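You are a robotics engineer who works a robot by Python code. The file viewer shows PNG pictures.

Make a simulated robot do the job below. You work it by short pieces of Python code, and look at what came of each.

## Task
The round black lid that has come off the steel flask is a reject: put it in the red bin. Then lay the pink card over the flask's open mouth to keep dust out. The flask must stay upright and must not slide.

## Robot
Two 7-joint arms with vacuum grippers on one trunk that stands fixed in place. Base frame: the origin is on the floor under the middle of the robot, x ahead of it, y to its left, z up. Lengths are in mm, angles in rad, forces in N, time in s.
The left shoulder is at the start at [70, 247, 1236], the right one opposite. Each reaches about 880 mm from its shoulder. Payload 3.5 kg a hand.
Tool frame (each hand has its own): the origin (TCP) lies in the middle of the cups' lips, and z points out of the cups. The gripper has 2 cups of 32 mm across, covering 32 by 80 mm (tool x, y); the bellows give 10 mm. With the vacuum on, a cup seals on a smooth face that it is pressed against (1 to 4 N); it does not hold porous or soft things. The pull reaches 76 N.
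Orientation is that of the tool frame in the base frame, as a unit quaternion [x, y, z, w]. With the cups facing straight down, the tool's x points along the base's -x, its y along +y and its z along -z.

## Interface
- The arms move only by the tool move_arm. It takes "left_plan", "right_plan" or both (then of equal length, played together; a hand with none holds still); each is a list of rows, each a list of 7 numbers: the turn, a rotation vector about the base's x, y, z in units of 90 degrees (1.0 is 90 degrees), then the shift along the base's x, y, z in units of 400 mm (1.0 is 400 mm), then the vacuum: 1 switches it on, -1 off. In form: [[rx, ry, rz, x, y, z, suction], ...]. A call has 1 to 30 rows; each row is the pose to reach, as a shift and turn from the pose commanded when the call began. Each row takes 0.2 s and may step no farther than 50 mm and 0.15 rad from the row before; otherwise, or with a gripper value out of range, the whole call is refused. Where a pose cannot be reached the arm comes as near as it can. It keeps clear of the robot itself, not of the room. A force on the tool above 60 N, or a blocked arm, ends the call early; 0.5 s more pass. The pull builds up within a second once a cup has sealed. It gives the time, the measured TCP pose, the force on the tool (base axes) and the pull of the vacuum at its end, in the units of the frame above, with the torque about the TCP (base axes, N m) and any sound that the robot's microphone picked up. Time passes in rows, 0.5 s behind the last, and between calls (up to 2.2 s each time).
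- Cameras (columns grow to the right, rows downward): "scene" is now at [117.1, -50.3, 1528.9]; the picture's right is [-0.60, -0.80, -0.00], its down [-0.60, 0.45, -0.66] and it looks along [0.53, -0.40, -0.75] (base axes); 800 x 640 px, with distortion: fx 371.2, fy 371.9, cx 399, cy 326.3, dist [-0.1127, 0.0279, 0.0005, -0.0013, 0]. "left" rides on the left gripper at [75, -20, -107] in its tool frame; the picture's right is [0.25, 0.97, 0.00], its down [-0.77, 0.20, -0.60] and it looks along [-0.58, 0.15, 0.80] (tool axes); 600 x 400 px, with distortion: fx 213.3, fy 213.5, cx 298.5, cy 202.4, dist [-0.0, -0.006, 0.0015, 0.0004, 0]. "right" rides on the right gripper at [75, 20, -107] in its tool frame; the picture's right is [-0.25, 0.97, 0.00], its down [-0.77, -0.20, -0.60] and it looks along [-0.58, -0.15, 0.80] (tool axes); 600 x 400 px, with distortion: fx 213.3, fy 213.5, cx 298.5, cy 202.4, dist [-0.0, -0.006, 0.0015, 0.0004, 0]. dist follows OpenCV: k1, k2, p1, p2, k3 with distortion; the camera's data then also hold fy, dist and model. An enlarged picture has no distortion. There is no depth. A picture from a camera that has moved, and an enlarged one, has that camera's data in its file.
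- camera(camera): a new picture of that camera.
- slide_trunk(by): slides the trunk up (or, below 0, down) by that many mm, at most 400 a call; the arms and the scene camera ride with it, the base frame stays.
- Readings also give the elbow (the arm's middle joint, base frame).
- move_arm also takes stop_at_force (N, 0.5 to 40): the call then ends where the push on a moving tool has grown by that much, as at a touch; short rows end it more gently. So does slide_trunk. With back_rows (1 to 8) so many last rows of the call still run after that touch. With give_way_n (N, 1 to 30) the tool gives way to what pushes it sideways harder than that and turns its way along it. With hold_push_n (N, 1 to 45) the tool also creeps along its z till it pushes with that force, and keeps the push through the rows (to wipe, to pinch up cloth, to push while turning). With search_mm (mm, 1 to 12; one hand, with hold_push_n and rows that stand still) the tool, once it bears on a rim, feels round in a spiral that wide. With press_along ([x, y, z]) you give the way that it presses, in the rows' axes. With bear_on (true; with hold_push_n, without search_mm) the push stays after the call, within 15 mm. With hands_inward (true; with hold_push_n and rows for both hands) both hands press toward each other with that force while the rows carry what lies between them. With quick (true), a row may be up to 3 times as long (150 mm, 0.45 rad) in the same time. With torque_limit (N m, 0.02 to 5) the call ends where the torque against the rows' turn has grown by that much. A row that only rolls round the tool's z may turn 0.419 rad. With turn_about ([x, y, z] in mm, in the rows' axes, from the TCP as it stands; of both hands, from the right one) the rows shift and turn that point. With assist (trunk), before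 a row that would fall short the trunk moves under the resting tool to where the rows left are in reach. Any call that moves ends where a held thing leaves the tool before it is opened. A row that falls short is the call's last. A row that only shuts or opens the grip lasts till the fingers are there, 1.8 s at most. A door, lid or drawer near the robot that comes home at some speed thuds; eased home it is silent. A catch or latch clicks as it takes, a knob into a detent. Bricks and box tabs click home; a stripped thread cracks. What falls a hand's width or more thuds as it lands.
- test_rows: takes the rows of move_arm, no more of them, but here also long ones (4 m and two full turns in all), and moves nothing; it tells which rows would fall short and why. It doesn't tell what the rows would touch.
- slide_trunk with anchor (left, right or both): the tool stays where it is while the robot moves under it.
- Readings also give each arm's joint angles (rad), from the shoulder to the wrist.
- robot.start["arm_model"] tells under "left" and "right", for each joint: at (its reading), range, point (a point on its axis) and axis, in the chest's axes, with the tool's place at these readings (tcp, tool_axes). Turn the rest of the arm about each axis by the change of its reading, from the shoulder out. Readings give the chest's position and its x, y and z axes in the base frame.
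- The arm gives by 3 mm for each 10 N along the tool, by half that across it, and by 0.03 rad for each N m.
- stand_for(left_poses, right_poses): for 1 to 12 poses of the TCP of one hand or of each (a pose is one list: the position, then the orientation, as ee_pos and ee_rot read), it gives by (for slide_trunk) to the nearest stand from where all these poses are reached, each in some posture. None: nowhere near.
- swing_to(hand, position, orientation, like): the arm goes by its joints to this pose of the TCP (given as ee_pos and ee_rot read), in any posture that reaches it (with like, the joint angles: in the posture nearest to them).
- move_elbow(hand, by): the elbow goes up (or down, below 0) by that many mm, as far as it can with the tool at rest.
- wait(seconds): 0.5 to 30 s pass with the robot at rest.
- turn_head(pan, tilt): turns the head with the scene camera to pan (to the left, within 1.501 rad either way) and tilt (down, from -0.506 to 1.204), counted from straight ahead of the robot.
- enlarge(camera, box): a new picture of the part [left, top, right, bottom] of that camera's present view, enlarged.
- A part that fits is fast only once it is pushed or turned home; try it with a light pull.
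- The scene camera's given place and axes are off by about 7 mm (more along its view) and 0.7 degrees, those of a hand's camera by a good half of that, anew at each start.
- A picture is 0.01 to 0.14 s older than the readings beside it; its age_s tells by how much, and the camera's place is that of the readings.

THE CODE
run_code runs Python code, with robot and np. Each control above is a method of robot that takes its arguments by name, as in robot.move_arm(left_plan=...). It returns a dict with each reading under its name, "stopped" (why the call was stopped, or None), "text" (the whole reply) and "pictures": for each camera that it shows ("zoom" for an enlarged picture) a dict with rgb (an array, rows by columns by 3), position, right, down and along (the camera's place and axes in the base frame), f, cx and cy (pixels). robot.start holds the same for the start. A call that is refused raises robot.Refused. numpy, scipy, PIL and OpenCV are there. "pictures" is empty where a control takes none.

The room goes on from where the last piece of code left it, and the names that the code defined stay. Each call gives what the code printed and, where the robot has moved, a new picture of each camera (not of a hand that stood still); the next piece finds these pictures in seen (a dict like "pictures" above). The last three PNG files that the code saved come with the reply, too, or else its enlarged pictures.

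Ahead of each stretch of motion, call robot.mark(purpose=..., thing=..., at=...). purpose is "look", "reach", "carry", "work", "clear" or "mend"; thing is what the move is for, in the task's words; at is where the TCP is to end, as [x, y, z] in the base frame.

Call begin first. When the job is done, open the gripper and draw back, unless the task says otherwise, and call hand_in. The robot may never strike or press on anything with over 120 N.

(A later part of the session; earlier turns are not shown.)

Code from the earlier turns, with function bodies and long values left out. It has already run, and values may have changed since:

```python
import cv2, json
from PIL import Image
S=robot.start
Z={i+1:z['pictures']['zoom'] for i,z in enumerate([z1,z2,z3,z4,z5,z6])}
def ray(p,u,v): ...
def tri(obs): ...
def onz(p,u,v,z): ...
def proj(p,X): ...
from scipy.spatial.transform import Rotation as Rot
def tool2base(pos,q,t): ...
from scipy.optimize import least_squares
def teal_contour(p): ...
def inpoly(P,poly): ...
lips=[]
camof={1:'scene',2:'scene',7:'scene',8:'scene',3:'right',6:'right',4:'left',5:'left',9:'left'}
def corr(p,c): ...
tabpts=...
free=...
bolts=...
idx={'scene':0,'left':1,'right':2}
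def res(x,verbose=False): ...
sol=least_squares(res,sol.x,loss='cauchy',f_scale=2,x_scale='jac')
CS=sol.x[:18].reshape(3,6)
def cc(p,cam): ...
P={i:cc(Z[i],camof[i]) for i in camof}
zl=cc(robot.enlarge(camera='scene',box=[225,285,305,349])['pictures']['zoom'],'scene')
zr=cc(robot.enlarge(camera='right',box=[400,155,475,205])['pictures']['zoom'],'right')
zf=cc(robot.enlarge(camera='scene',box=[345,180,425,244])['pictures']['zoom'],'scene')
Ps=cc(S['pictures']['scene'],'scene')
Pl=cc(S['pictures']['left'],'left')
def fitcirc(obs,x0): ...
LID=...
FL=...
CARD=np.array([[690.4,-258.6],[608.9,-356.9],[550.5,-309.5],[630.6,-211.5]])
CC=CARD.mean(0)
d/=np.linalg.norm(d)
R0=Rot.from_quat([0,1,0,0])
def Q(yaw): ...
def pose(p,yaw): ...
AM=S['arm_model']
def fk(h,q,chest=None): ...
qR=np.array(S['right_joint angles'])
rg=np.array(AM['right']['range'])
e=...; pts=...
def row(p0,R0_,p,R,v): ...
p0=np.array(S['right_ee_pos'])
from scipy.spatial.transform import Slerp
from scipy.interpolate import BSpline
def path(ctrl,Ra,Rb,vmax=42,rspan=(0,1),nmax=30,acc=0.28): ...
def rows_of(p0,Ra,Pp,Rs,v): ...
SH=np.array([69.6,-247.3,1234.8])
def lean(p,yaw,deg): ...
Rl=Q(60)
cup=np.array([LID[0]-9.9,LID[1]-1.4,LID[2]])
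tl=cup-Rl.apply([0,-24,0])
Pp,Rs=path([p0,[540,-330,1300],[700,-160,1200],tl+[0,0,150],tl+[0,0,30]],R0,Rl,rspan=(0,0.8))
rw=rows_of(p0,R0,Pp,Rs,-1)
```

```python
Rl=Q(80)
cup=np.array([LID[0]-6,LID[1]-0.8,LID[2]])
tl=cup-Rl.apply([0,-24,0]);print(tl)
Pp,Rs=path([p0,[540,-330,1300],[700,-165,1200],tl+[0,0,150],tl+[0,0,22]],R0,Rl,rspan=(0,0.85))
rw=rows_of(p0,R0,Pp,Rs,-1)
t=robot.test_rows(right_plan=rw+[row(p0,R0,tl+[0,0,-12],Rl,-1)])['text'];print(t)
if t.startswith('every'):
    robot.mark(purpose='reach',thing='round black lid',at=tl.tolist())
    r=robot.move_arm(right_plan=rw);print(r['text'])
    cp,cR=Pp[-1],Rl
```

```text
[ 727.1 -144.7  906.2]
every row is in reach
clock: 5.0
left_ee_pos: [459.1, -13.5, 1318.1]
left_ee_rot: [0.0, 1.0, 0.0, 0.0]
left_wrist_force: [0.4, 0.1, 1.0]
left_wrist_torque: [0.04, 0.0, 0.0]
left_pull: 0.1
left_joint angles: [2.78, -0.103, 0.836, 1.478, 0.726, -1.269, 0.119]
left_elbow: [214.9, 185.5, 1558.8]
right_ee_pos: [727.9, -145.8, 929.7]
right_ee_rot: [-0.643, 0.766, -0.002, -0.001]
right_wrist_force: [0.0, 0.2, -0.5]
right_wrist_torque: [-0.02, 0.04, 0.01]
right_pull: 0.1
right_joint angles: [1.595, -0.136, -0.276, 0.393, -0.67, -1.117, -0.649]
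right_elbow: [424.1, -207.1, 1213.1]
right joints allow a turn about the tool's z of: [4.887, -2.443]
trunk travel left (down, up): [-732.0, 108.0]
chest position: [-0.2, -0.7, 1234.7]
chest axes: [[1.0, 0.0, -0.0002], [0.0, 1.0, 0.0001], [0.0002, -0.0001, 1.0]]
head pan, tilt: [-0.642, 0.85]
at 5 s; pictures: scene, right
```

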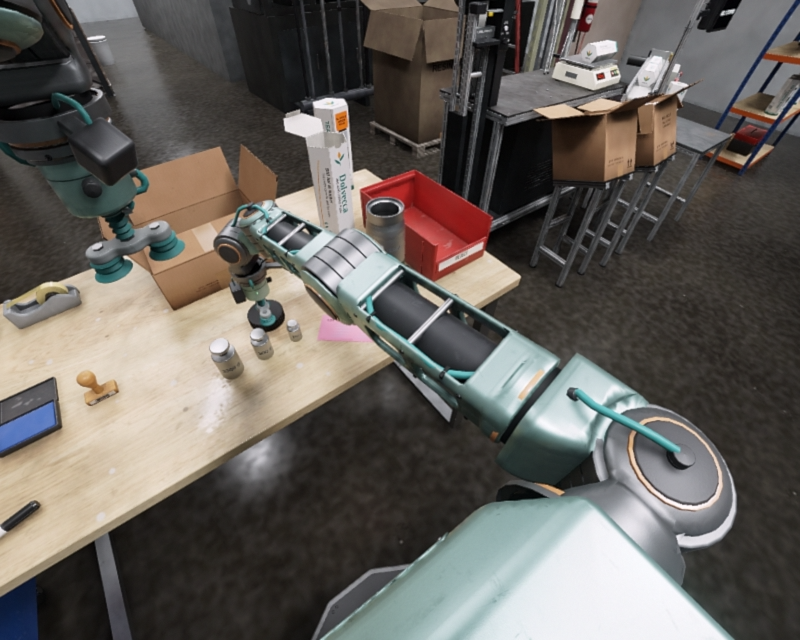

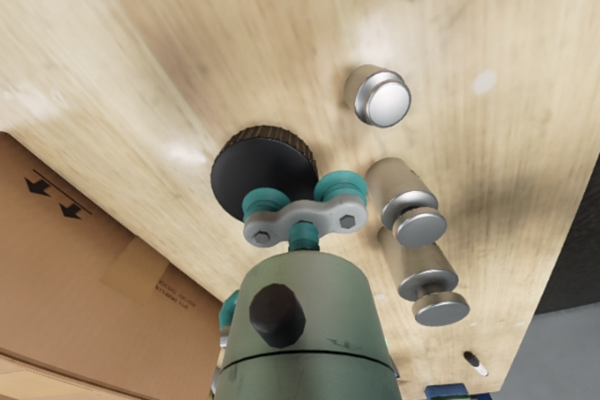

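```python
h1=cc(seen['right'],'right');r1=r
hz=cc(robot.enlarge(camera='right',box=[195,100,405,240])['pictures']['zoom'],'right')
def circ(c,rr,n=120): return [np.array([c[0]+rr*np.cos(a),c[1]+rr*np.sin(a),c[2]]) for a in np.linspace(0,2*np.pi,n)]
def draw(p,curves,name):
    im=p['rgb'].copy()
    for cv,col in curves:
        for X in cv:
            u,v=proj(p,X)
            if 0<=u<im.shape[1] and 0<=v<im.shape[0]: cv2.circle(im,(int(round(u)),int(round(v))),1,col,-1)
    Image.fromarray(im).save(name)
draw(hz,[(circ(LID,LID[3]),(255,0,0)),(circ(cup,16,40),(0,255,0))],'a.png')
print(proj(h1,[666.1,-178.5,929.7]),proj(h1,[666.3,-103.4,946.6]),proj(h1,[665.2,-28.4,965.3]),proj(h1,[592.5,-149.2,881.5]))
sz=cc(robot.enlarge(camera='scene',box=[170,190,390,366])['pictures']['zoom'],'scene')
draw(sz,[(circ(tool2base(r['right_ee_pos'],r['right_ee_rot'],[0,y,0]),16,20),(255,0,0)) for y in (-24,24)]+[(fk('right',r['right_joint angles'])[2],(255,255,0))],'b.png')
```

```text
[392.  114.1] [423.2 237.5] [446.4 320.1] [487.3  88.3]
at 5 s; pictures: a.png, b.png
```

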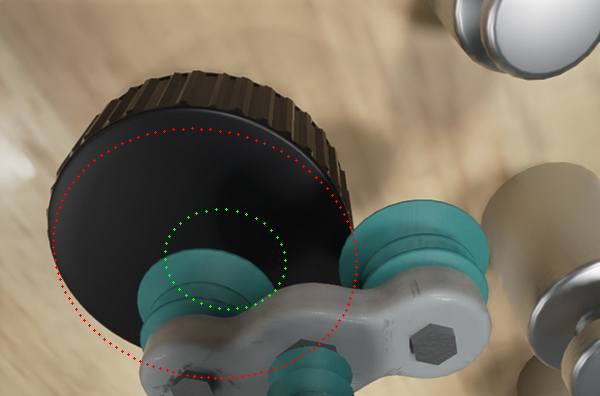

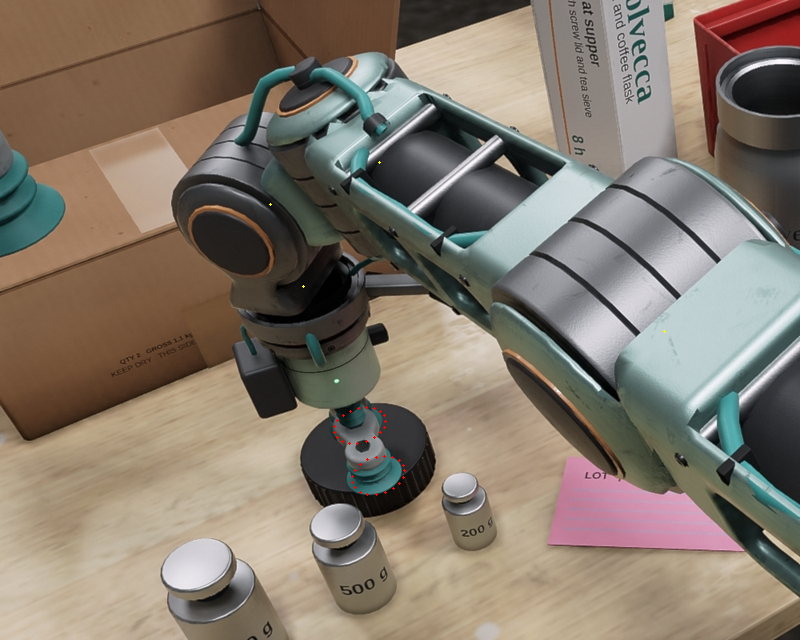

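```python
Z[10]=robot.enlarge(camera='right',box=[195,100,405,240])['pictures']['zoom']
Z[11]=robot.enlarge(camera='right',box=[335,10,590,180])['pictures']['zoom']
Z[12]=robot.enlarge(camera='right',box=[320,190,530,330])['pictures']['zoom']
Z[13]=robot.enlarge(camera='scene',box=[200,285,320,381])['pictures']['zoom']
print(Z[10]['position'],seen['right']['position'],Z[13]['position'],Z[13]['along']*1000,Z[1]['along']*1000)
```

```text
[ 695.7 -215.6 1036.7] [ 695.7 -215.6 1036.7] [ 117.3  -50.2 1528.9] [ 528.2 -395.  -751.7] [ 528.2 -395.  -751.6]
at 5 s; pictures: 054_zoom.png, 055_zoom.png, 056_zoom.png
```

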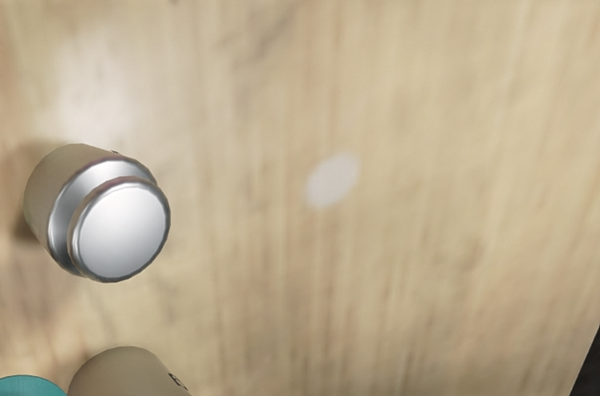

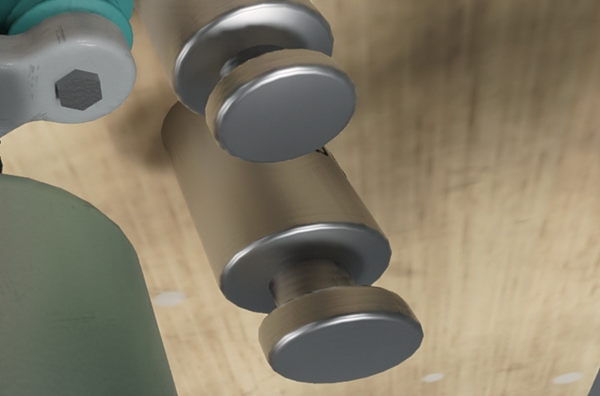

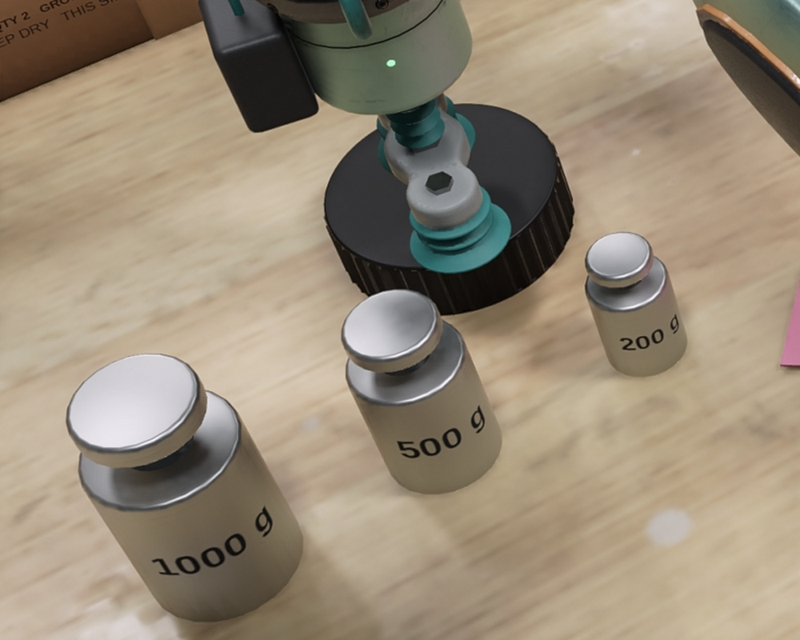

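```python
camof.update({10:'right',11:'right',12:'right',13:'scene'})
state={i:S for i in range(1,10)};state.update({i:r1 for i in (10,11,12,13)})
def uncorr(p,c):
    R2=np.array([p['right'],p['down'],p['along']]).T;R=R2@Rot.from_rotvec(c[3:6]).as_matrix().T
    q=dict(p);q['position']=p['position']-R@c[:3];q['right'],q['down'],q['along']=R.T;return q
Z[14]=uncorr(zl,CS[0]);Z[15]=uncorr(zr,CS[2]);Z[16]=uncorr(zf,CS[0]);camof.update({14:'scene',15:'right',16:'scene'})
tabpts[4]+=[(11,333,180),(13,670,527)]
free[0]+=[(11,122,231),(13,619,255)]
free[1]+=[(12,286,112),(13,390,325)]
free[2]+=[(12,346,345),(13,134,402)]
free[3]=[(6,276,124),(5,187,51)]
bolts+=[(13,'right',24,439,181)]
lips+=[(13,'right',24,np.array([(411,245),(425,266),(455,273),(490,261),(510,230),(500,208)],float))]
circles=[[(14,[(227,305),(250,240),(320,182),(440,152),(530,173),(577,240),(545,320),(460,378),(350,400),(265,375)]),(15,[(201,247),(240,168),(300,129),(365,116),(420,135),(438,178),(410,240),(350,287),(280,305),(222,291)]),(10,[(48,222),(70,160),(120,119),(185,106),(260,125),(320,177),(346,228),(65,288),(100,326),(135,346)])],
[(16,[(213,272),(245,215),(320,180),(400,171),(480,181),(553,216),(585,272),(550,333),(480,365),(400,374),(310,361),(240,325)]),(5,[(42,196),(70,175),(130,192),(180,229),(199,264),(170,287),(110,269),(60,231)]),(6,[(528,264),(500,236),(460,313),(505,299),(425,298)])]]
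def res(x,verbose=False):
    cs=x[:18].reshape(3,6);zt,hb,zl_,rl=x[18:22]
    P={i:corr(Z[i],cs[idx[camof[i]]]) for i in camof}
    r=[]
    r+=list(cs[0,:3]/np.array([5,5,7]))+list(cs[0,3:]/0.009)
    for k in (1,2): r+=list(cs[k,:3]/3.5)+list(cs[k,3:]/0.006)
    r+=[zl_/0.5,(rl-16)/0.3]
    k=22
    for t in circles:
        c=x[k:k+4];k+=4
        e=np.array([np.linalg.norm(onz(P[i],u,v,c[2])[:2]-c[:2])-c[3] for i,pts in t for u,v in pts])
        if verbose: print('circ',c,e)
        r+=list(e/0.8)
    for t in tabpts:
        X=np.array([x[k],x[k+1],zt]);k+=2
        e=[proj(P[i],X)-(u,v) for i,u,v in t]
        if verbose: print('tab',X,np.array(e).ravel())
        r+=list(np.ravel(e))
    for t in free:
        X=x[k:k+3];k+=3
        e=[proj(P[i],X)-(u,v) for i,u,v in t]
        if verbose: print('free',X,np.array(e).ravel())
        r+=list(np.ravel(e)/1.5)
    for i,h,y,u,v in bolts:
        e=proj(P[i],tool2base(state[i][h+'_ee_pos'],state[i][h+'_ee_rot'],[0,y,-hb]))-(u,v)
        if verbose: print('bolt',i,e)
        r+=list(e/2)
    for i,h,y,Q_ in lips:
        c=tool2base(state[i][h+'_ee_pos'],state[i][h+'_ee_rot'],[0,y,zl_])
        Q_=Q_[np.linspace(0,len(Q_)-1,min(10,len(Q_))).astype(int)]
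        e=np.array([np.linalg.norm(onz(P[i],u,v,c[2])-c)-rl for u,v in Q_])
        if verbose: print('lip',i,e)
        r+=list(e/0.7)
    return np.array(r)
def solve():
    global CS,sol,LID,FL,ZT,CARD
    x0=list(CS.ravel())+[882,27,0,16]+list(LID)+list(FL)
    for t in tabpts: x0+=list(tri([(cc(Z[i],camof[i]),u,v) for i,u,v in t])[0][:2])
    for t in free: x0+=list(tri([(cc(Z[i],camof[i]),u,v) for i,u,v in t])[0])
    sol=least_squares(res,x0,loss='soft_l1',x_scale='jac',max_nfev=40)
    sol=least_squares(res,sol.x,loss='cauchy',f_scale=2,x_scale='jac',max_nfev=30)
    res(sol.x,True)
    CS=sol.x[:18].reshape(3,6);LID=sol.x[22:26];FL=sol.x[26:30];ZT=sol.x[18];CARD=sol.x[30:38].reshape(4,2)
    print(CS[:,:3],np.degrees(CS[:,3:]).round(2).tolist(),sol.x[18:22])
solve()
```

```text
circ [ 758.2 -151.4  902.1   40.3] [-0.  -0.1 -0.1 -0.3 -0.1  0.  -0.6 -0.9  0.   0.4 -0.4  0.1  0.3  0.1
 -0.1 -0.  -0.3  0.2 -0.2  0.2 -0.4 -0.3  0.6  0.9  0.5 -0.4  0.1  0.4
  0.4  0. ]
circ [ 647.8 -418.1 1129.1   37.4] [ 0.2  0.4  0.4 -0.1 -0.2 -0.5 -0.2  0.2  0.4  0.  -0.2  0.   0.3  0.3
  0.2 -0.  -0.1  0.6  0.4  0.2 -0.2 -0.6  0.  -1.7 -0.9]
tab [ 690.7 -261.6  878.3] [ 0.3  0.3  0.9 -0.4 -0.9  1.2]
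tab [ 608.7 -360.   878.3] [-0.5  2.4 -1.4  1.   0.  -0.1]
tab [ 550.4 -312.2  878.3] [-0.1  0.5 -2.1 -0.3  0.3  0.5]
tab [ 631.  -214.1  878.3] [-0.6  0.8 -0.9  0.1 -0.4  0.1]
tab [ 592.9 -151.7  878.3] [ 0.2 -0.8 -0.2 -0.9 -0.4 -0.6  0.1  0.5 -0.1 -0.2]
tab [ 539.5 -189.4  878.3] [-0.5 -0.  -0.1 -0.5 -0.6  0.1]
tab [ 634.2 -341.8  878.3] [ 0.3 -0.7  0.8  0.1 -0.7  0.3  0.6 -1.2]
tab [ 553.5 -536.9  878.3] [-0.4  0.2 -0.5 -0.1]
tab [ 593.3 -725.6  878.3] [0.1 0.  0.1 0.1]
free [ 666.2 -181.6  926.9] [ 1.4  0.7  0.7 -0.2 -1.6 -0.1 -0.2  1.5  1.2 -0.1]
free [ 666.6 -106.3  943.7] [ 1.2 -0.1  0.3 -1.2 -0.7  3.   1.9  0.9]
free [667.2 -31.  961.3] [ 1.2 -0.  -0.4 -0.  -0.7  3.2  0.6  1.7]
free [ 616.1 -554.3  914.7] [ 0.1  0.8  0.2 -0.6]
free [ 613.5 -707.5  939.6] [-0.3 -0.2 -0.3 -0.3]
free [ 614.5 -539.  1005.3] [ 0.3 -1.5  0.9 -1. ]
free [ 934.9 -537.1 1000.4] [ 0.1 -0.7  0.5 -0.8]
bolt 7 [-1.7  0.1]
bolt 7 [0.3 0.2]
bolt 8 [2.2 2.2]
bolt 8 [0.9 0.7]
bolt 9 [-1.1  1.3]
bolt 9 [ 1.8 -0.3]
bolt 6 [-1.4 -0.1]
bolt 6 [ 1.6 -2.6]
bolt 13 [-2.4 -0.7]
lip 7 [ 0.1 -0.1 -0.1 -0.1 -0.1  0.1  0.1 -0.  -4.8 -6.5]
lip 7 [-9.6 -5.7 -0.1  0.1  0.2 -0.1  0.   0.1 -0.1 -0.2]
lip 8 [1.2 0.8 0.  0.5 0.3 0.4 0.2 0.3 0.2 1.4]
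lip 8 [-8.  -0.3 -0.4  0.1 -0.3  0.2  0.5  0.5  0.5  1.3]
lip 9 [ 0.3  0.1 -0.   0.4 -0.1  0.2  0.2  0.  -0.   0.3]
lip 9 [-0.1 -0.2 -0.   0.1 -0.2 -0.2 -0.3 -0.3 -0.2 -0.1]
lip 6 [-0.2 -0.5 -0.2 -0.1 -0.1 -0.5 -0.4 -0.3 -0.5 -0.2]
lip 6 [-0.1 -0.1 -0.3  0.   0.2 -0.5 -0.5 -0.2 -0.2 -0.1]
lip 13 [-0.7 -0.1  1.1  1.5  0.8  0.4]
[[-4.7  6.5  3. ]
 [ 2.3  4.9  4.6]
 [-2.3 -3.7 -5.1]] [[-0.57, 0.72, -0.05], [0.31, -0.61, 0.16], [0.07, -0.41, 0.16]] [878.3  26.8  -0.   16.2]
at 5 s; pictures: none, as the robot has not moved
```

```python
def show(r):
    print({k:r[k] for k in r if k.startswith('right') or k in('stopped','clock','chest position') or 'sound' in k})
robot.mark(purpose='reach',thing='round black lid',at=[float(cp[0]),float(cp[1]),899.0])
rw=[[0,0,0,0,0,-d/400,1] for d in (5,10,15,20,24,27,30,33,36)]
r=robot.move_arm(right_plan=rw,stop_at_force=3.5);print(r['text'])
```

```text
clock: 6.8
left_ee_pos: [458.8, -13.1, 1318.2]
left_ee_rot: [0.0, 1.0, 0.0, 0.0]
left_wrist_force: [-0.3, 0.2, 0.2]
left_wrist_torque: [-0.01, 0.01, -0.01]
left_pull: 0.0
left_joint angles: [2.78, -0.103, 0.834, 1.478, 0.726, -1.269, 0.119]
left_elbow: [214.1, 183.8, 1557.9]
right_ee_pos: [729.3, -144.8, 906.8]
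right_ee_rot: [-0.644, 0.765, -0.009, 0.006]
right_wrist_force: [0.2, 0.9, 0.8]
right_wrist_torque: [-0.1, -0.6, -0.01]
right_pull: 37.8
right_joint angles: [1.543, -0.14, -0.29, 0.354, -0.621, -1.086, -0.679]
right_elbow: [425.1, -205.6, 1194.1]
right joints allow a turn about the tool's z of: [4.712, -2.269]
trunk travel left (down, up): [-732.0, 108.0]
chest position: [-0.6, -0.5, 1234.6]
chest axes: [[1.0, 0.0, 0.0001], [0.0, 1.0, -0.0001], [-0.0001, 0.0001, 1.0]]
head pan, tilt: [-0.642, 0.85]
stopped in row 7 (right hand): the force on the tool changed by as much as was asked; the commanded pose now lies on the row's line, as far along as the tool got
at 7 s; pictures: scene, right
```

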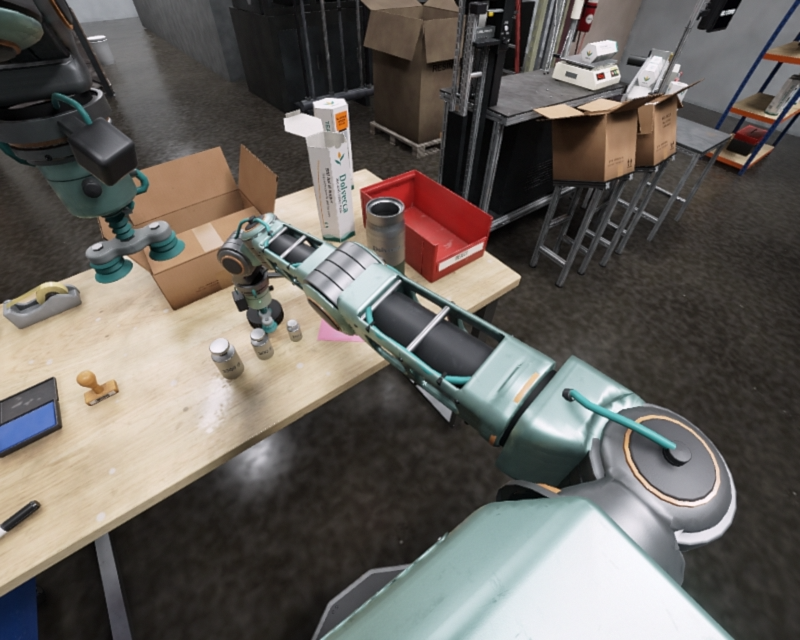

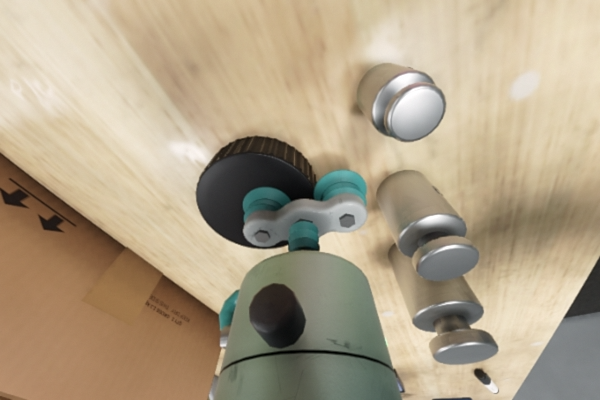

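```python
r2=r
hz=cc(robot.enlarge(camera='right',box=[180,115,390,255])['pictures']['zoom'],'right')
cp=np.array([cp[0],cp[1],906.0])
tb=np.array([675,-616,911.]);Rb=lean(tb,25,13)
Pp,Rs=path([cp,cp+[0,0,120],[712,-165,1215],[672,-400,1228],[655,-600,1215],tb+[0,0,160],tb+[0,0,22]],Rl,Rb,vmax=45,rspan=(0.12,0.8),acc=0.22)
rw=rows_of(cp,Rl,Pp,Rs,1)
for i in range(len(Pp)):
    lc=Pp[i]+Rs[i].apply([0,-30,25]);w=Pp[i]+Rs[i].apply([0,0,-190])
    print(Pp[i],round(np.linalg.norm(Pp[i]-(Pp[i-1] if i else cp))),'lat',round(np.linalg.norm(lc[:2]-FL[:2])-80),'up',round(lc[2]-1132),'wrist',round(np.linalg.norm(w-SH)))
print(robot.test_rows(right_plan=rw)['text'])
```

```text
[ 727.1 -144.7  911.5] 5 lat 209 up -246 wrist 679
[ 727.1 -144.8  927.4] 16 lat 209 up -230 wrist 676
[ 726.7 -145.3  952.5] 25 lat 209 up -204 wrist 671
[ 726.  -146.6  985.3] 33 lat 207 up -172 wrist 667
[ 724.5 -149.6 1023.1] 38 lat 204 up -134 wrist 662
[ 722.1 -155.1 1063.4] 41 lat 196 up -93 wrist 656
[ 718.7 -164.4 1103.2] 41 lat 184 up -53 wrist 651
[ 714.2 -179.4 1141. ] 41 lat 167 up -15 wrist 647
[ 708.2 -202.9 1174. ] 41 lat 141 up 19 wrist 642
[ 701.4 -235.4 1197.8] 41 lat 107 up 43 wrist 636
[ 694.4 -273.1 1212.2] 41 lat 68 up 58 wrist 630
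[ 687.7 -312.9 1219.8] 41 lat 30 up 66 wrist 626
[ 681.5 -353.4 1223. ] 41 lat -5 up 70 wrist 624
[ 675.9 -394.  1223.7] 41 lat -27 up 71 wrist 624
[ 670.9 -434.8 1223. ] 41 lat -18 up 70 wrist 626
[ 666.7 -475.5 1219.9] 41 lat 12 up 68 wrist 632
[ 663.6 -515.6 1212. ] 41 lat 49 up 60 wrist 639
[ 662.4 -553.  1195.5] 41 lat 86 up 44 wrist 647
[ 663.8 -582.2 1167. ] 41 lat 116 up 16 wrist 653
[ 667.  -599.2 1129.9] 41 lat 134 up -21 wrist 656
[ 670.  -608.1 1090. ] 41 lat 143 up -61 wrist 659
[ 672.4 -612.6 1049.7] 41 lat 148 up -101 wrist 662
[ 673.8 -614.7 1011.8] 38 lat 150 up -139 wrist 666
[ 674.6 -615.6  979.1] 33 lat 151 up -172 wrist 669
[ 674.9 -615.9  954.1] 25 lat 152 up -197 wrist 673
[ 675.  -616.   938.3] 16 lat 152 up -212 wrist 675
[ 675. -616.  933.] 5 lat 152 up -218 wrist 676
every row is in reach
at 7 s; pictures: scene, 059_zoom.png
```

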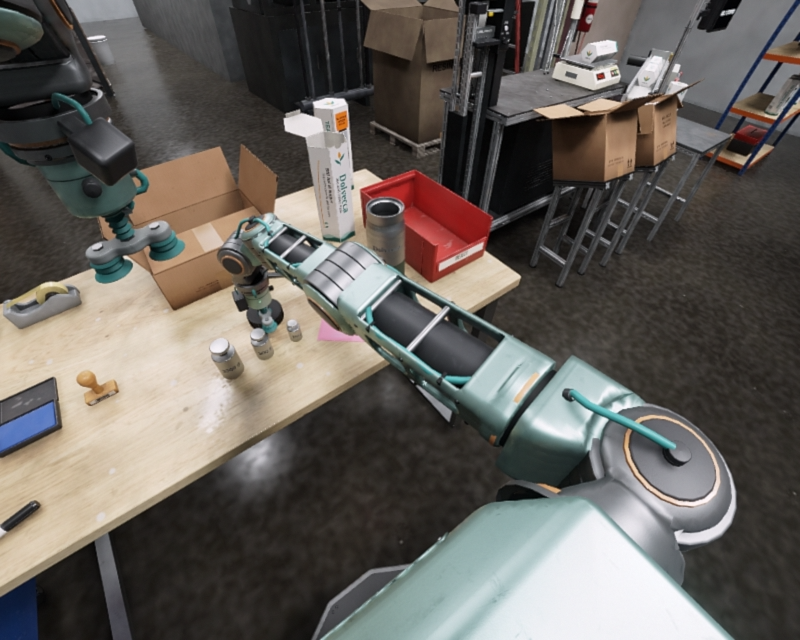

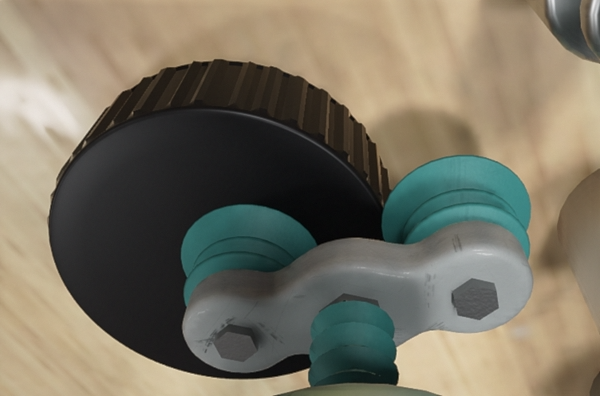

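```python
def ik(p,R,q0,w=0.02):
    def f(q):
        t,M,_=fk('right',q)
        return np.r_[(t-p)/100,Rot.from_matrix(M@R.as_matrix().T).as_rotvec()*3,w*(q-q0)]
    return least_squares(f,q0,bounds=(rg[:,0],rg[:,1])).x
def armclear(q):
    t,M,pts=fk('right',q);out=[]
    for a,b in ((3,4),(4,5),(5,6)):
        X=pts[a]+np.linspace(0,1,30)[:,None]*(pts[b]-pts[a])
        dl=np.maximum(np.linalg.norm(X[:,:2]-FL[:2],axis=1)-41,0);dz=np.maximum(X[:,2]-1133,0)
        out.append(round(np.hypot(dl,dz).min()))
    return out
q=np.array(r['right_joint angles']);print(fk('right',q)[0],fk('right',q)[2])
for i in range(len(Pp)):
    q=ik(Pp[i],Rs[i],q)
    if i>16: print(Pp[i],q.round(2).tolist(),armclear(q))
q=ik(tb,Rb,q);print(armclear(q),fk('right',q)[2])
```

```text
[ 729.8 -144.8  905.9] [[  69.6 -174.8 1234.8]
 [  69.6 -247.3 1234.8]
 [ 175.7 -232.4 1231.9]
 [ 423.6 -206.3 1195.3]
 [ 672.8 -188.2 1131.3]
 [ 725.4 -143.2 1095.8]
 [ 726.6 -143.6 1040.9]]
[ 662.4 -553.  1195.5] [2.21, 0.36, -0.6, 0.76, -0.76, -1.11, -0.45] [295, 261, 212]
[ 663.8 -582.2 1167. ] [2.15, 0.41, -0.59, 0.71, -0.72, -1.08, -0.45] [277, 244, 199]
[ 667.  -599.2 1129.9] [2.08, 0.43, -0.59, 0.7, -0.68, -1.01, -0.43] [252, 218, 179]
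[ 670.  -608.1 1090. ] [2.0, 0.45, -0.57, 0.68, -0.65, -0.96, -0.43] [225, 191, 160]
[ 672.4 -612.6 1049.7] [1.92, 0.47, -0.55, 0.65, -0.63, -0.91, -0.44] [199, 166, 146]
[ 673.8 -614.7 1011.8] [1.84, 0.48, -0.52, 0.62, -0.61, -0.87, -0.45] [176, 148, 140]
[ 674.6 -615.6  979.1] [1.76, 0.5, -0.48, 0.57, -0.59, -0.85, -0.45] [159, 138, 137]
[ 674.9 -615.9  954.1] [1.7, 0.51, -0.44, 0.53, -0.57, -0.84, -0.46] [149, 135, 135]
[ 675.  -616.   938.3] [1.66, 0.52, -0.41, 0.5, -0.55, -0.83, -0.47] [144, 135, 135]
[ 675. -616.  933.] [1.64, 0.52, -0.4, 0.48, -0.54, -0.84, -0.47] [143, 135, 135]
[139, 134, 135] [[  69.6 -174.8 1234.8]
 [  69.6 -247.3 1234.8]
 [ 161.9 -301.8 1235. ]
 [ 372.  -437.8 1206. ]
 [ 571.6 -584.9 1134.8]
 [ 638.5 -593.7 1096.1]
 [ 649.  -600.1 1042.5]]
at 7 s; pictures: none, as the robot has not moved
```

```python
robot.mark(purpose='carry',thing='round black lid to the red bin',at=tb.tolist())
r=robot.move_arm(right_plan=rw);show(r);r3=r
if r['stopped'] is None: cp,cR=Pp[-1],Rb
```

```text
{'stopped': None, 'clock': 13.2, 'right_ee_pos': [674.9, -615.2, 933.6], 'right_ee_rot': [-0.212, 0.971, -0.079, 0.08], 'right_wrist_force': [0.8, 0.4, 0.0], 'right_wrist_torque': [-0.56, -0.25, -0.09], 'right_pull': 37.4, 'right_joint angles': [1.644, 0.518, -0.4, 0.487, -0.538, -0.838, -0.475], 'right_elbow': [373.1, -433.0, 1230.7], "right joints allow a turn about the tool's z of": [4.712, -2.793], 'chest position': [-0.5, -0.5, 1234.8]}
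at 13 s; pictures: scene, right
```

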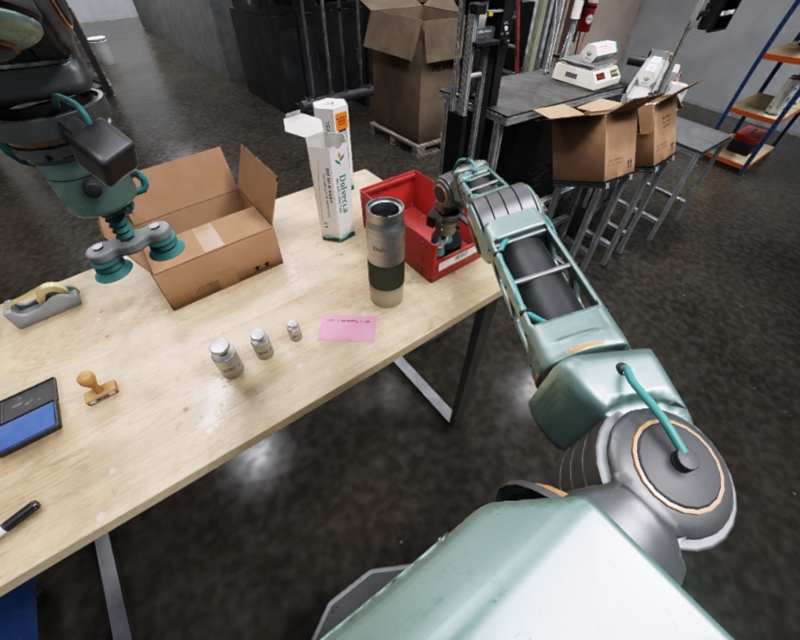

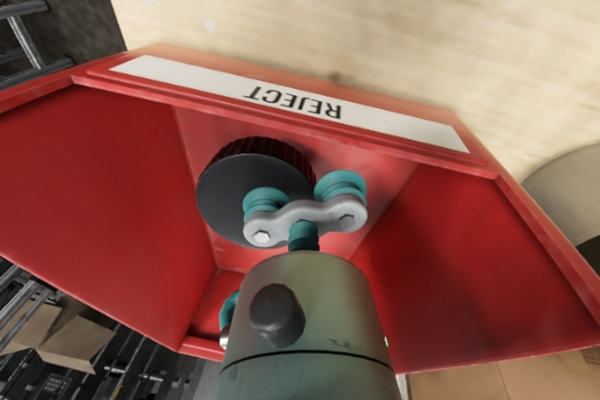

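```python
rw=[[0,0,0,0,0,-d/400,1] for d in (5,10,14,18,21,24,27,30,33)]
r=robot.move_arm(right_plan=rw,stop_at_force=2.5);show(r);r4=r
robot.enlarge(camera='scene',box=[350,160,510,288])
```

```text
{'stopped': "stopped in row 7 (right hand): the force on the tool changed by as much as was asked; the commanded pose now lies on the row's line, as far along as the tool got", 'clock': 15.1, 'right_ee_pos': [675.1, -617.7, 913.4], 'right_ee_rot': [-0.212, 0.971, -0.079, 0.08], 'right_wrist_force': [0.2, 0.1, 1.2], 'right_wrist_torque': [-0.53, -0.27, -0.08], 'right_pull': 37.8, 'right_joint angles': [1.566, 0.538, -0.325, 0.405, -0.494, -0.864, -0.504], 'right_elbow': [372.4, -438.1, 1204.5], "right joints allow a turn about the tool's z of": [4.538, -2.618], 'chest position': [-0.6, -0.4, 1234.8]}
at 15 s; pictures: scene, right, 065_zoom.png
```

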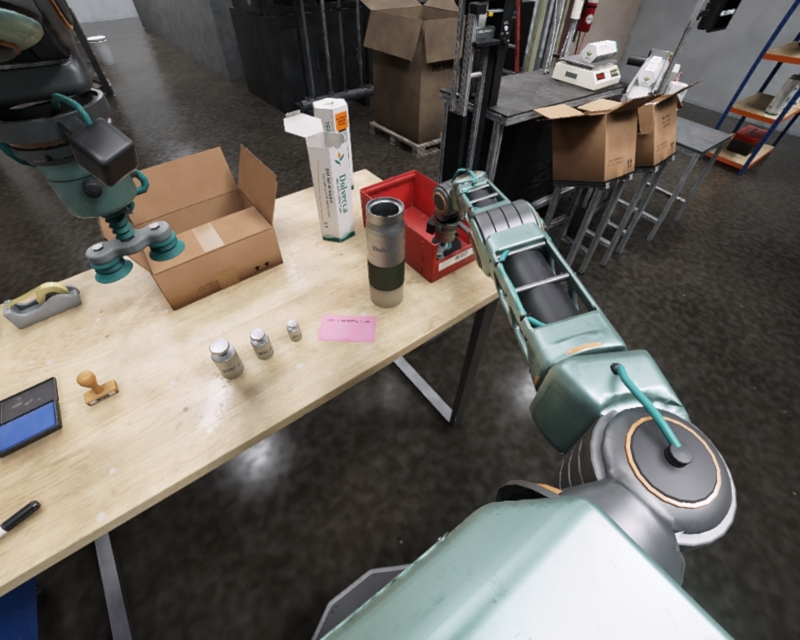

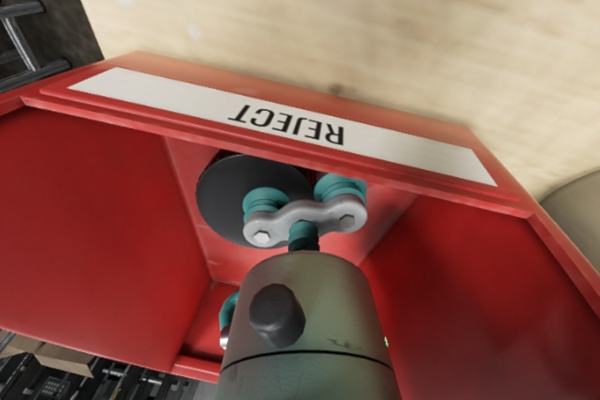

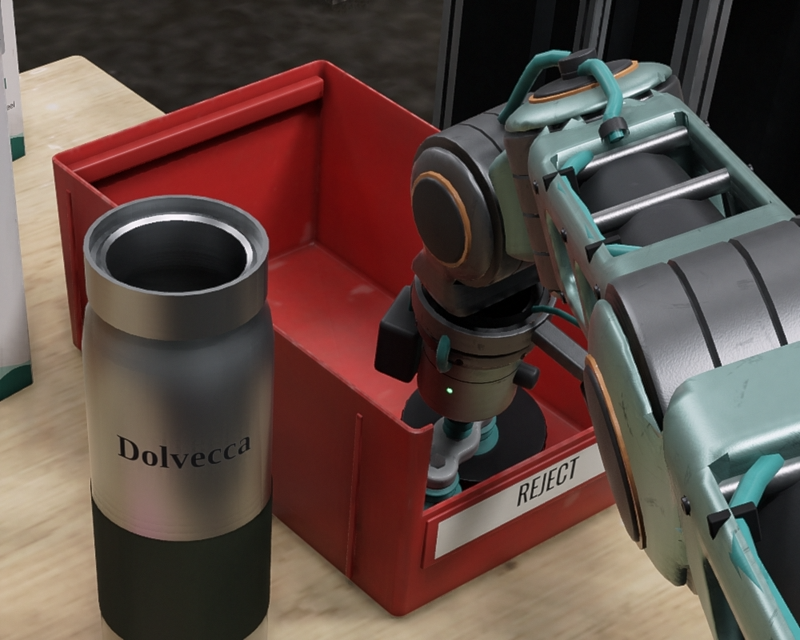

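```python
cp=np.array([675,-616,913.0]);cR=Rb
CC=CARD.mean(0);d=(CARD[0]-CARD[1])+(CARD[3]-CARD[2]);d/=np.linalg.norm(d);yawc=np.degrees(np.arctan2(d[1],d[0]))-90;print(CC,yawc)
Rc=Q(yawc)
up=np.array([668,-612,1040.])
P1,R1=path([cp,cp+[0,0,60],up],Rb,Rb)
tc=np.array([CC[0],CC[1],882.])
P2,R2=path([up,[655,-600,1150],[590,-480,1205],[575,-330,1195],[610,-275,1120],tc+[0,0,110],tc+[0,0,22]],Rb,Rc,rspan=(0.08,0.75),vmax=44,acc=0.24)
q=np.array(r['right_joint angles'])
for PP,RR in ((P1,R1),(P2,R2)):
    for i in range(len(PP)):
        q=ik(PP[i],RR[i],q);print(PP[i],q.round(2).tolist(),armclear(q),round(np.linalg.norm(PP[i][:2]-FL[:2])))
print(fk('right',q)[2])
```

```text
[ 620.2 -287. ] -39.62107809158358
[ 674.9 -615.9  929.2] [1.64, 0.52, -0.39, 0.48, -0.53, -0.83, -0.49] [141, 134, 135] 200
[ 673.9 -615.4  960.7] [1.73, 0.5, -0.45, 0.57, -0.56, -0.83, -0.48] [151, 135, 135] 199
[ 672.1 -614.4  992.6] [1.82, 0.48, -0.5, 0.64, -0.58, -0.84, -0.47] [165, 141, 137] 198
[ 669.6 -612.9 1024. ] [1.89, 0.46, -0.54, 0.69, -0.6, -0.85, -0.47] [183, 152, 140] 196
[ 668. -612. 1040.] [1.93, 0.46, -0.56, 0.71, -0.61, -0.87, -0.47] [194, 160, 142] 195
[ 667.3 -611.3 1046. ] [1.94, 0.45, -0.57, 0.72, -0.61, -0.87, -0.47] [197, 163, 143] 194
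[ 664.8 -608.6 1063.1] [1.99, 0.44, -0.59, 0.75, -0.63, -0.88, -0.47] [208, 172, 147] 191
[ 659.9 -602.  1089.1] [2.05, 0.41, -0.62, 0.81, -0.64, -0.89, -0.46] [226, 187, 155] 184
[ 651.5 -589.  1119.8] [2.14, 0.37, -0.64, 0.89, -0.63, -0.92, -0.4] [246, 205, 166] 171
[ 639.5 -567.4 1148.8] [2.23, 0.3, -0.66, 1.01, -0.6, -0.94, -0.32] [265, 222, 177] 149
[ 625.3 -538.5 1170.6] [2.32, 0.23, -0.67, 1.14, -0.58, -0.95, -0.24] [281, 235, 185] 122
[ 611.1 -505.1 1184.4] [2.39, 0.15, -0.65, 1.26, -0.55, -0.94, -0.15] [293, 244, 191] 94
[ 598.7 -469.2 1192.7] [2.45, 0.08, -0.62, 1.37, -0.51, -0.94, -0.04] [302, 250, 196] 71
[ 589.3 -431.6 1196.7] [2.5, 0.02, -0.57, 1.45, -0.48, -0.95, 0.07] [309, 254, 200] 60
[ 583.6 -393.2 1195.6] [2.54, -0.03, -0.5, 1.52, -0.44, -0.95, 0.2] [312, 256, 201] 69
[ 582.7 -355.2 1187.6] [2.55, -0.06, -0.42, 1.56, -0.41, -0.95, 0.34] [310, 252, 199] 91
[ 587.7 -321.2 1169.9] [2.53, -0.08, -0.34, 1.57, -0.37, -0.93, 0.48] [299, 242, 190] 114
[ 597.2 -298.2 1140.3] [2.48, -0.08, -0.28, 1.55, -0.33, -0.9, 0.61] [276, 219, 171] 130
[ 606.  -287.7 1104.1] [2.4, -0.06, -0.24, 1.53, -0.29, -0.86, 0.7] [245, 189, 145] 137
[ 612.1 -284.6 1065.8] [2.32, -0.04, -0.21, 1.51, -0.26, -0.81, 0.77] [212, 157, 119] 138
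[ 616.  -284.6 1027. ] [2.25, -0.04, -0.21, 1.49, -0.26, -0.75, 0.77] [181, 128, 101] 137
[ 618.4 -285.5  988.9] [2.17, -0.04, -0.2, 1.47, -0.25, -0.69, 0.77] [153, 105, 95] 136
[ 619.6 -286.4  954.6] [2.09, -0.03, -0.2, 1.44, -0.24, -0.65, 0.76] [130, 94, 94] 135
[ 620.1 -286.9  927.4] [2.03, -0.03, -0.2, 1.42, -0.23, -0.61, 0.76] [116, 93, 93] 134
[ 620.2 -287.   910. ] [1.99, -0.03, -0.2, 1.4, -0.23, -0.59, 0.76] [110, 93, 93] 134
[ 620.2 -287.   904. ] [1.98, -0.03, -0.19, 1.39, -0.23, -0.59, 0.76] [108, 93, 93] 134
[[  69.6 -174.8 1234.8]
 [  69.6 -247.3 1234.8]
 [ 167.9 -244.6 1277.5]
 [ 409.4 -244.4 1349.2]
 [ 577.3 -290.1 1158.8]
 [ 620.3 -286.9 1094. ]
 [ 620.3 -286.9 1039. ]]
at 15 s; pictures: none, as the robot has not moved
```

```python
robot.mark(purpose='clear',thing='round black lid in the red bin',at=up.tolist())
rw=[[0,0,0,0,0,0,-1]]*3+rows_of(cp,Rb,P1,R1,-1)
r=robot.move_arm(right_plan=rw);show(r);r5=r
if r['stopped'] is None: cp=up.copy()
```

```text
{'stopped': None, 'clock': 17.6, 'right_ee_pos': [669.1, -611.5, 1039.5], 'right_ee_rot': [-0.212, 0.971, -0.079, 0.081], 'right_wrist_force': [1.1, 0.1, 0.5], 'right_wrist_torque': [-0.02, -0.02, 0.02], 'right_pull': 0.0, 'right_joint angles': [1.925, 0.454, -0.567, 0.707, -0.62, -0.864, -0.456], 'right_elbow': [372.2, -416.5, 1319.1], "right joints allow a turn about the tool's z of": [4.887, -2.967], 'chest position': [-0.4, -0.8, 1234.8]}
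at 18 s; pictures: scene, right
```

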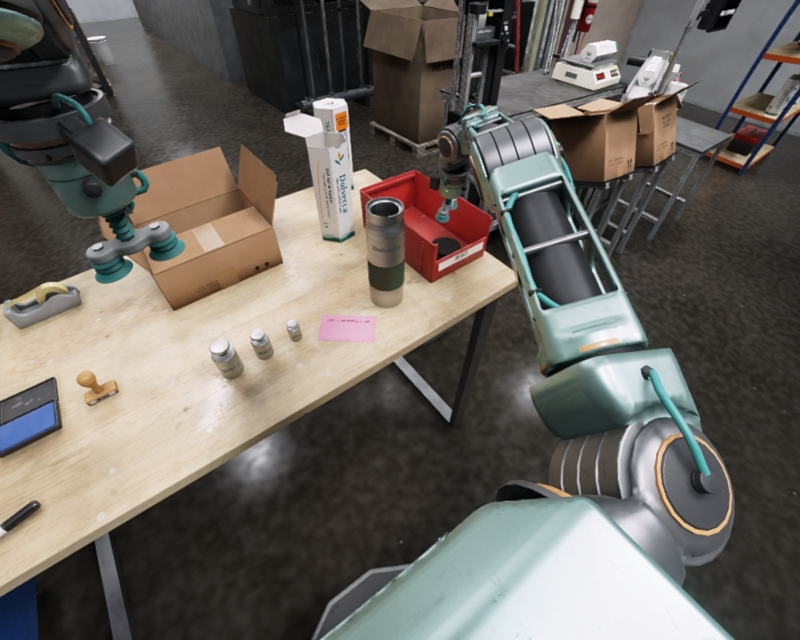

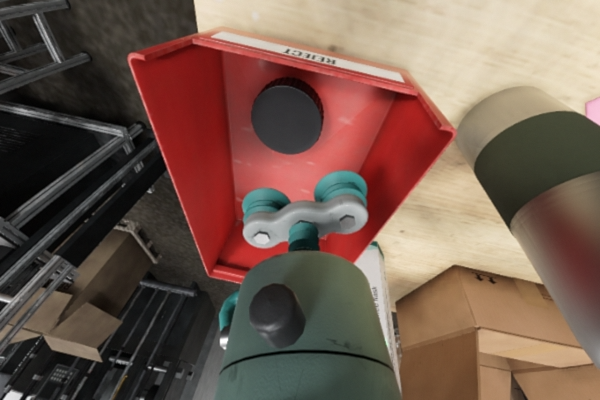

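```python
Z[17]=robot.enlarge(camera='right',box=[110,10,470,250])['pictures']['zoom']
rw=rows_of(cp,Rb,P2,R2,-1)
t=robot.test_rows(right_plan=rw)['text'];print(t)
if t.startswith('every'):
    robot.mark(purpose='reach',thing='pink card',at=tc.tolist())
    r=robot.move_arm(right_plan=rw);show(r);r6=r
    if r['stopped'] is None: cp,cR=P2[-1].copy(),Rc
```

```text
every row is in reach
{'stopped': None, 'clock': 23.0, 'right_ee_pos': [622.2, -286.9, 900.5], 'right_ee_rot': [0.34, 0.941, -0.002, -0.002], 'right_wrist_force': [-0.3, 0.6, -0.6], 'right_wrist_torque': [-0.02, 0.02, -0.01], 'right_pull': 0.1, 'right_joint angles': [1.97, -0.024, -0.195, 1.379, -0.227, -0.59, 0.766], 'right_elbow': [410.9, -244.1, 1345.7], "right joints allow a turn about the tool's z of": [3.142, -4.538], 'chest position': [-0.3, -0.7, 1235.0]}
at 23 s; pictures: scene, right, 069_zoom.png
```

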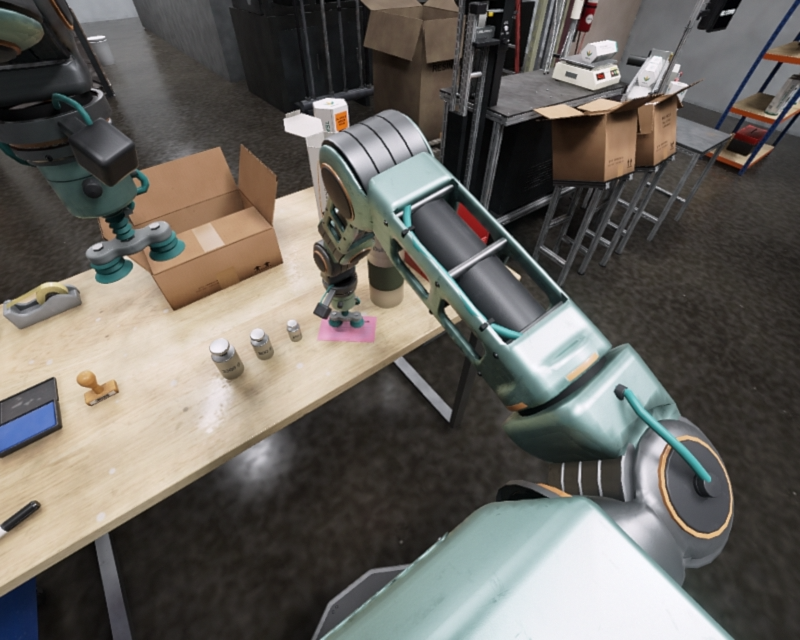

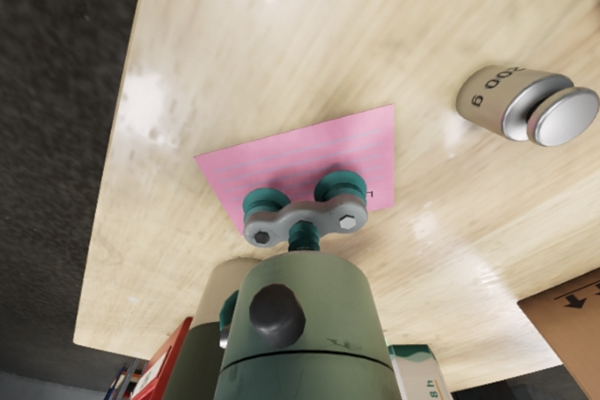

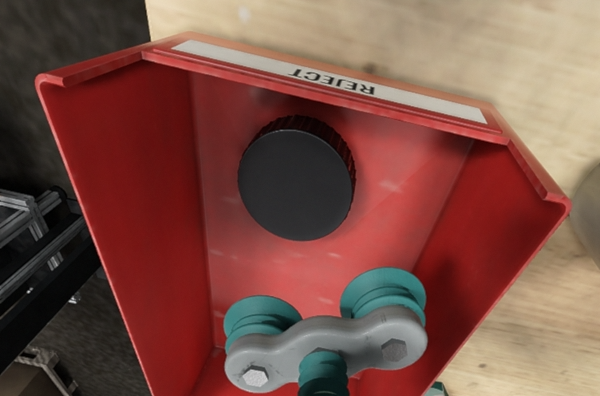

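```python
Z[18]=robot.enlarge(camera='right',box=[175,90,415,250])['pictures']['zoom']
Z[19]=robot.enlarge(camera='scene',box=[295,270,415,366])['pictures']['zoom']
Z[20]=robot.enlarge(camera='left',box=[120,80,240,160])['pictures']['zoom']
camof.update({17:'right',18:'right',19:'scene',20:'left'});state.update({17:r5,18:r6,19:r6,20:r6})
for i in (18,19,20):
    p=cc(Z[i],camof[i]);print(i,[proj(p,[*c,ZT]) for c in CARD],[proj(p,tool2base(r['right_ee_pos'],r['right_ee_rot'],[0,y,-26.8])) for y in (-24,24)])
```

```text
18 [array([545. , 292.9]), array([170.4, 363.8]), array([ 54.8, 176.4]), array([538.2,  46. ])] [array([224. , 381.9]), array([435.4, 342.8])]
19 [array([185.9, 301. ]), array([545.8, 315.6]), array([528.5, 482.9]), array([150., 469.])] [array([407.1, 292.3]), array([262.2, 287.1])]
20 [array([349.5, 347.7]), array([134.5, 150.2]), array([221.5,  49.6]), array([436.8, 265.5])] [array([198.4, 203.9]), array([287.7, 285.5])]
at 23 s; pictures: 073_zoom.png, 074_zoom.png, 075_zoom.png
```

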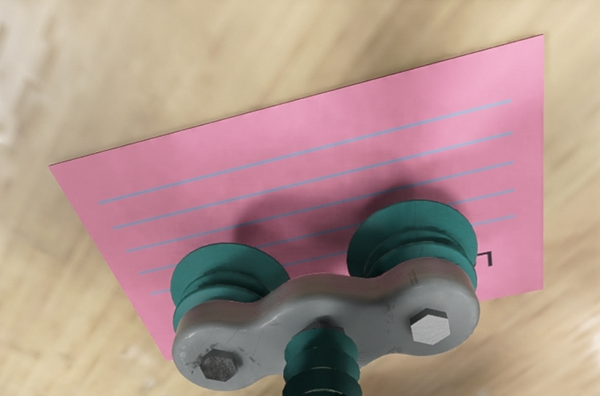

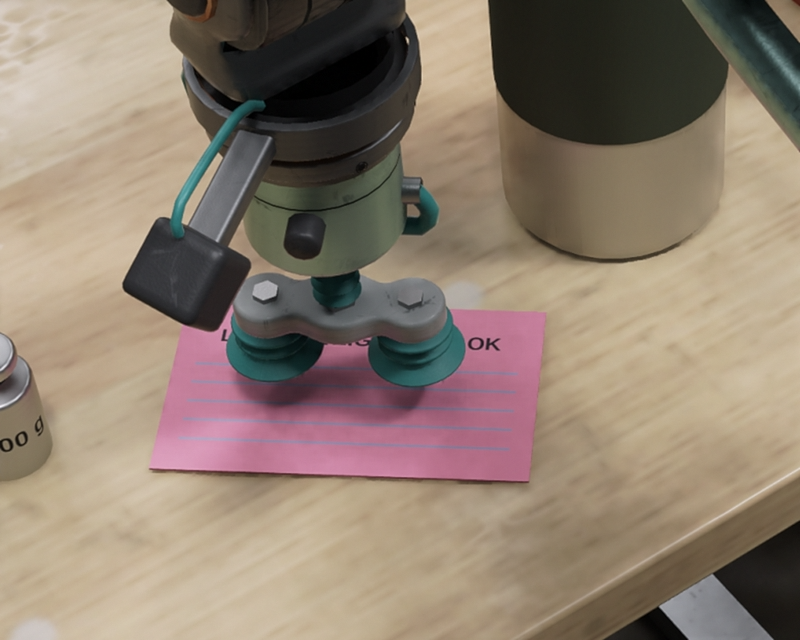

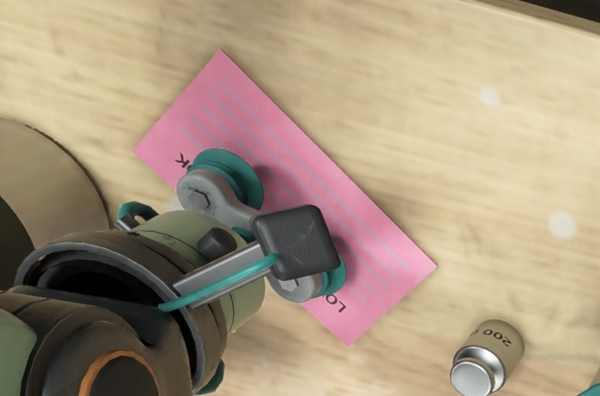

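```python
c=robot.camera(camera='right');print(c.keys(),c['text'])
for i in (3,10,17,18):
    s=state[i];print(i,Z[i]['position'],s['right_ee_pos'],Rot.from_quat(s['right_ee_rot']).inv().apply(Z[i]['position']-np.array(s['right_ee_pos'])))
for s in (r1,r2,r3,r4,r5,r6):
    if s['pictures']: print(s['pictures']['right']['position'])
print(seen['right']['position'],c['pictures']['right']['position'])
```

```text
dict_keys(['stopped', 'text', 'taken', 'pictures']) taken
3 [ 347.7 -458.  1426.5] [420.3, -477.5, 1319.3] [  72.6   19.5 -107.2]
10 [ 695.7 -215.6 1036.7] [727.9, -145.8, 929.7] [  74.8   19.4 -106.7]
17 [ 573.9 -612.1 1129.5] [669.1, -611.5, 1039.5] [  74.5   20.5 -105.8]
18 [ 576.2 -223.  1007. ] [622.2, -286.9, 900.5] [  76.5   19.2 -106.4]
[ 576.2 -223.  1007. ] [ 576.2 -223.  1007. ]
at 23 s; pictures: none, as the robot has not moved
```

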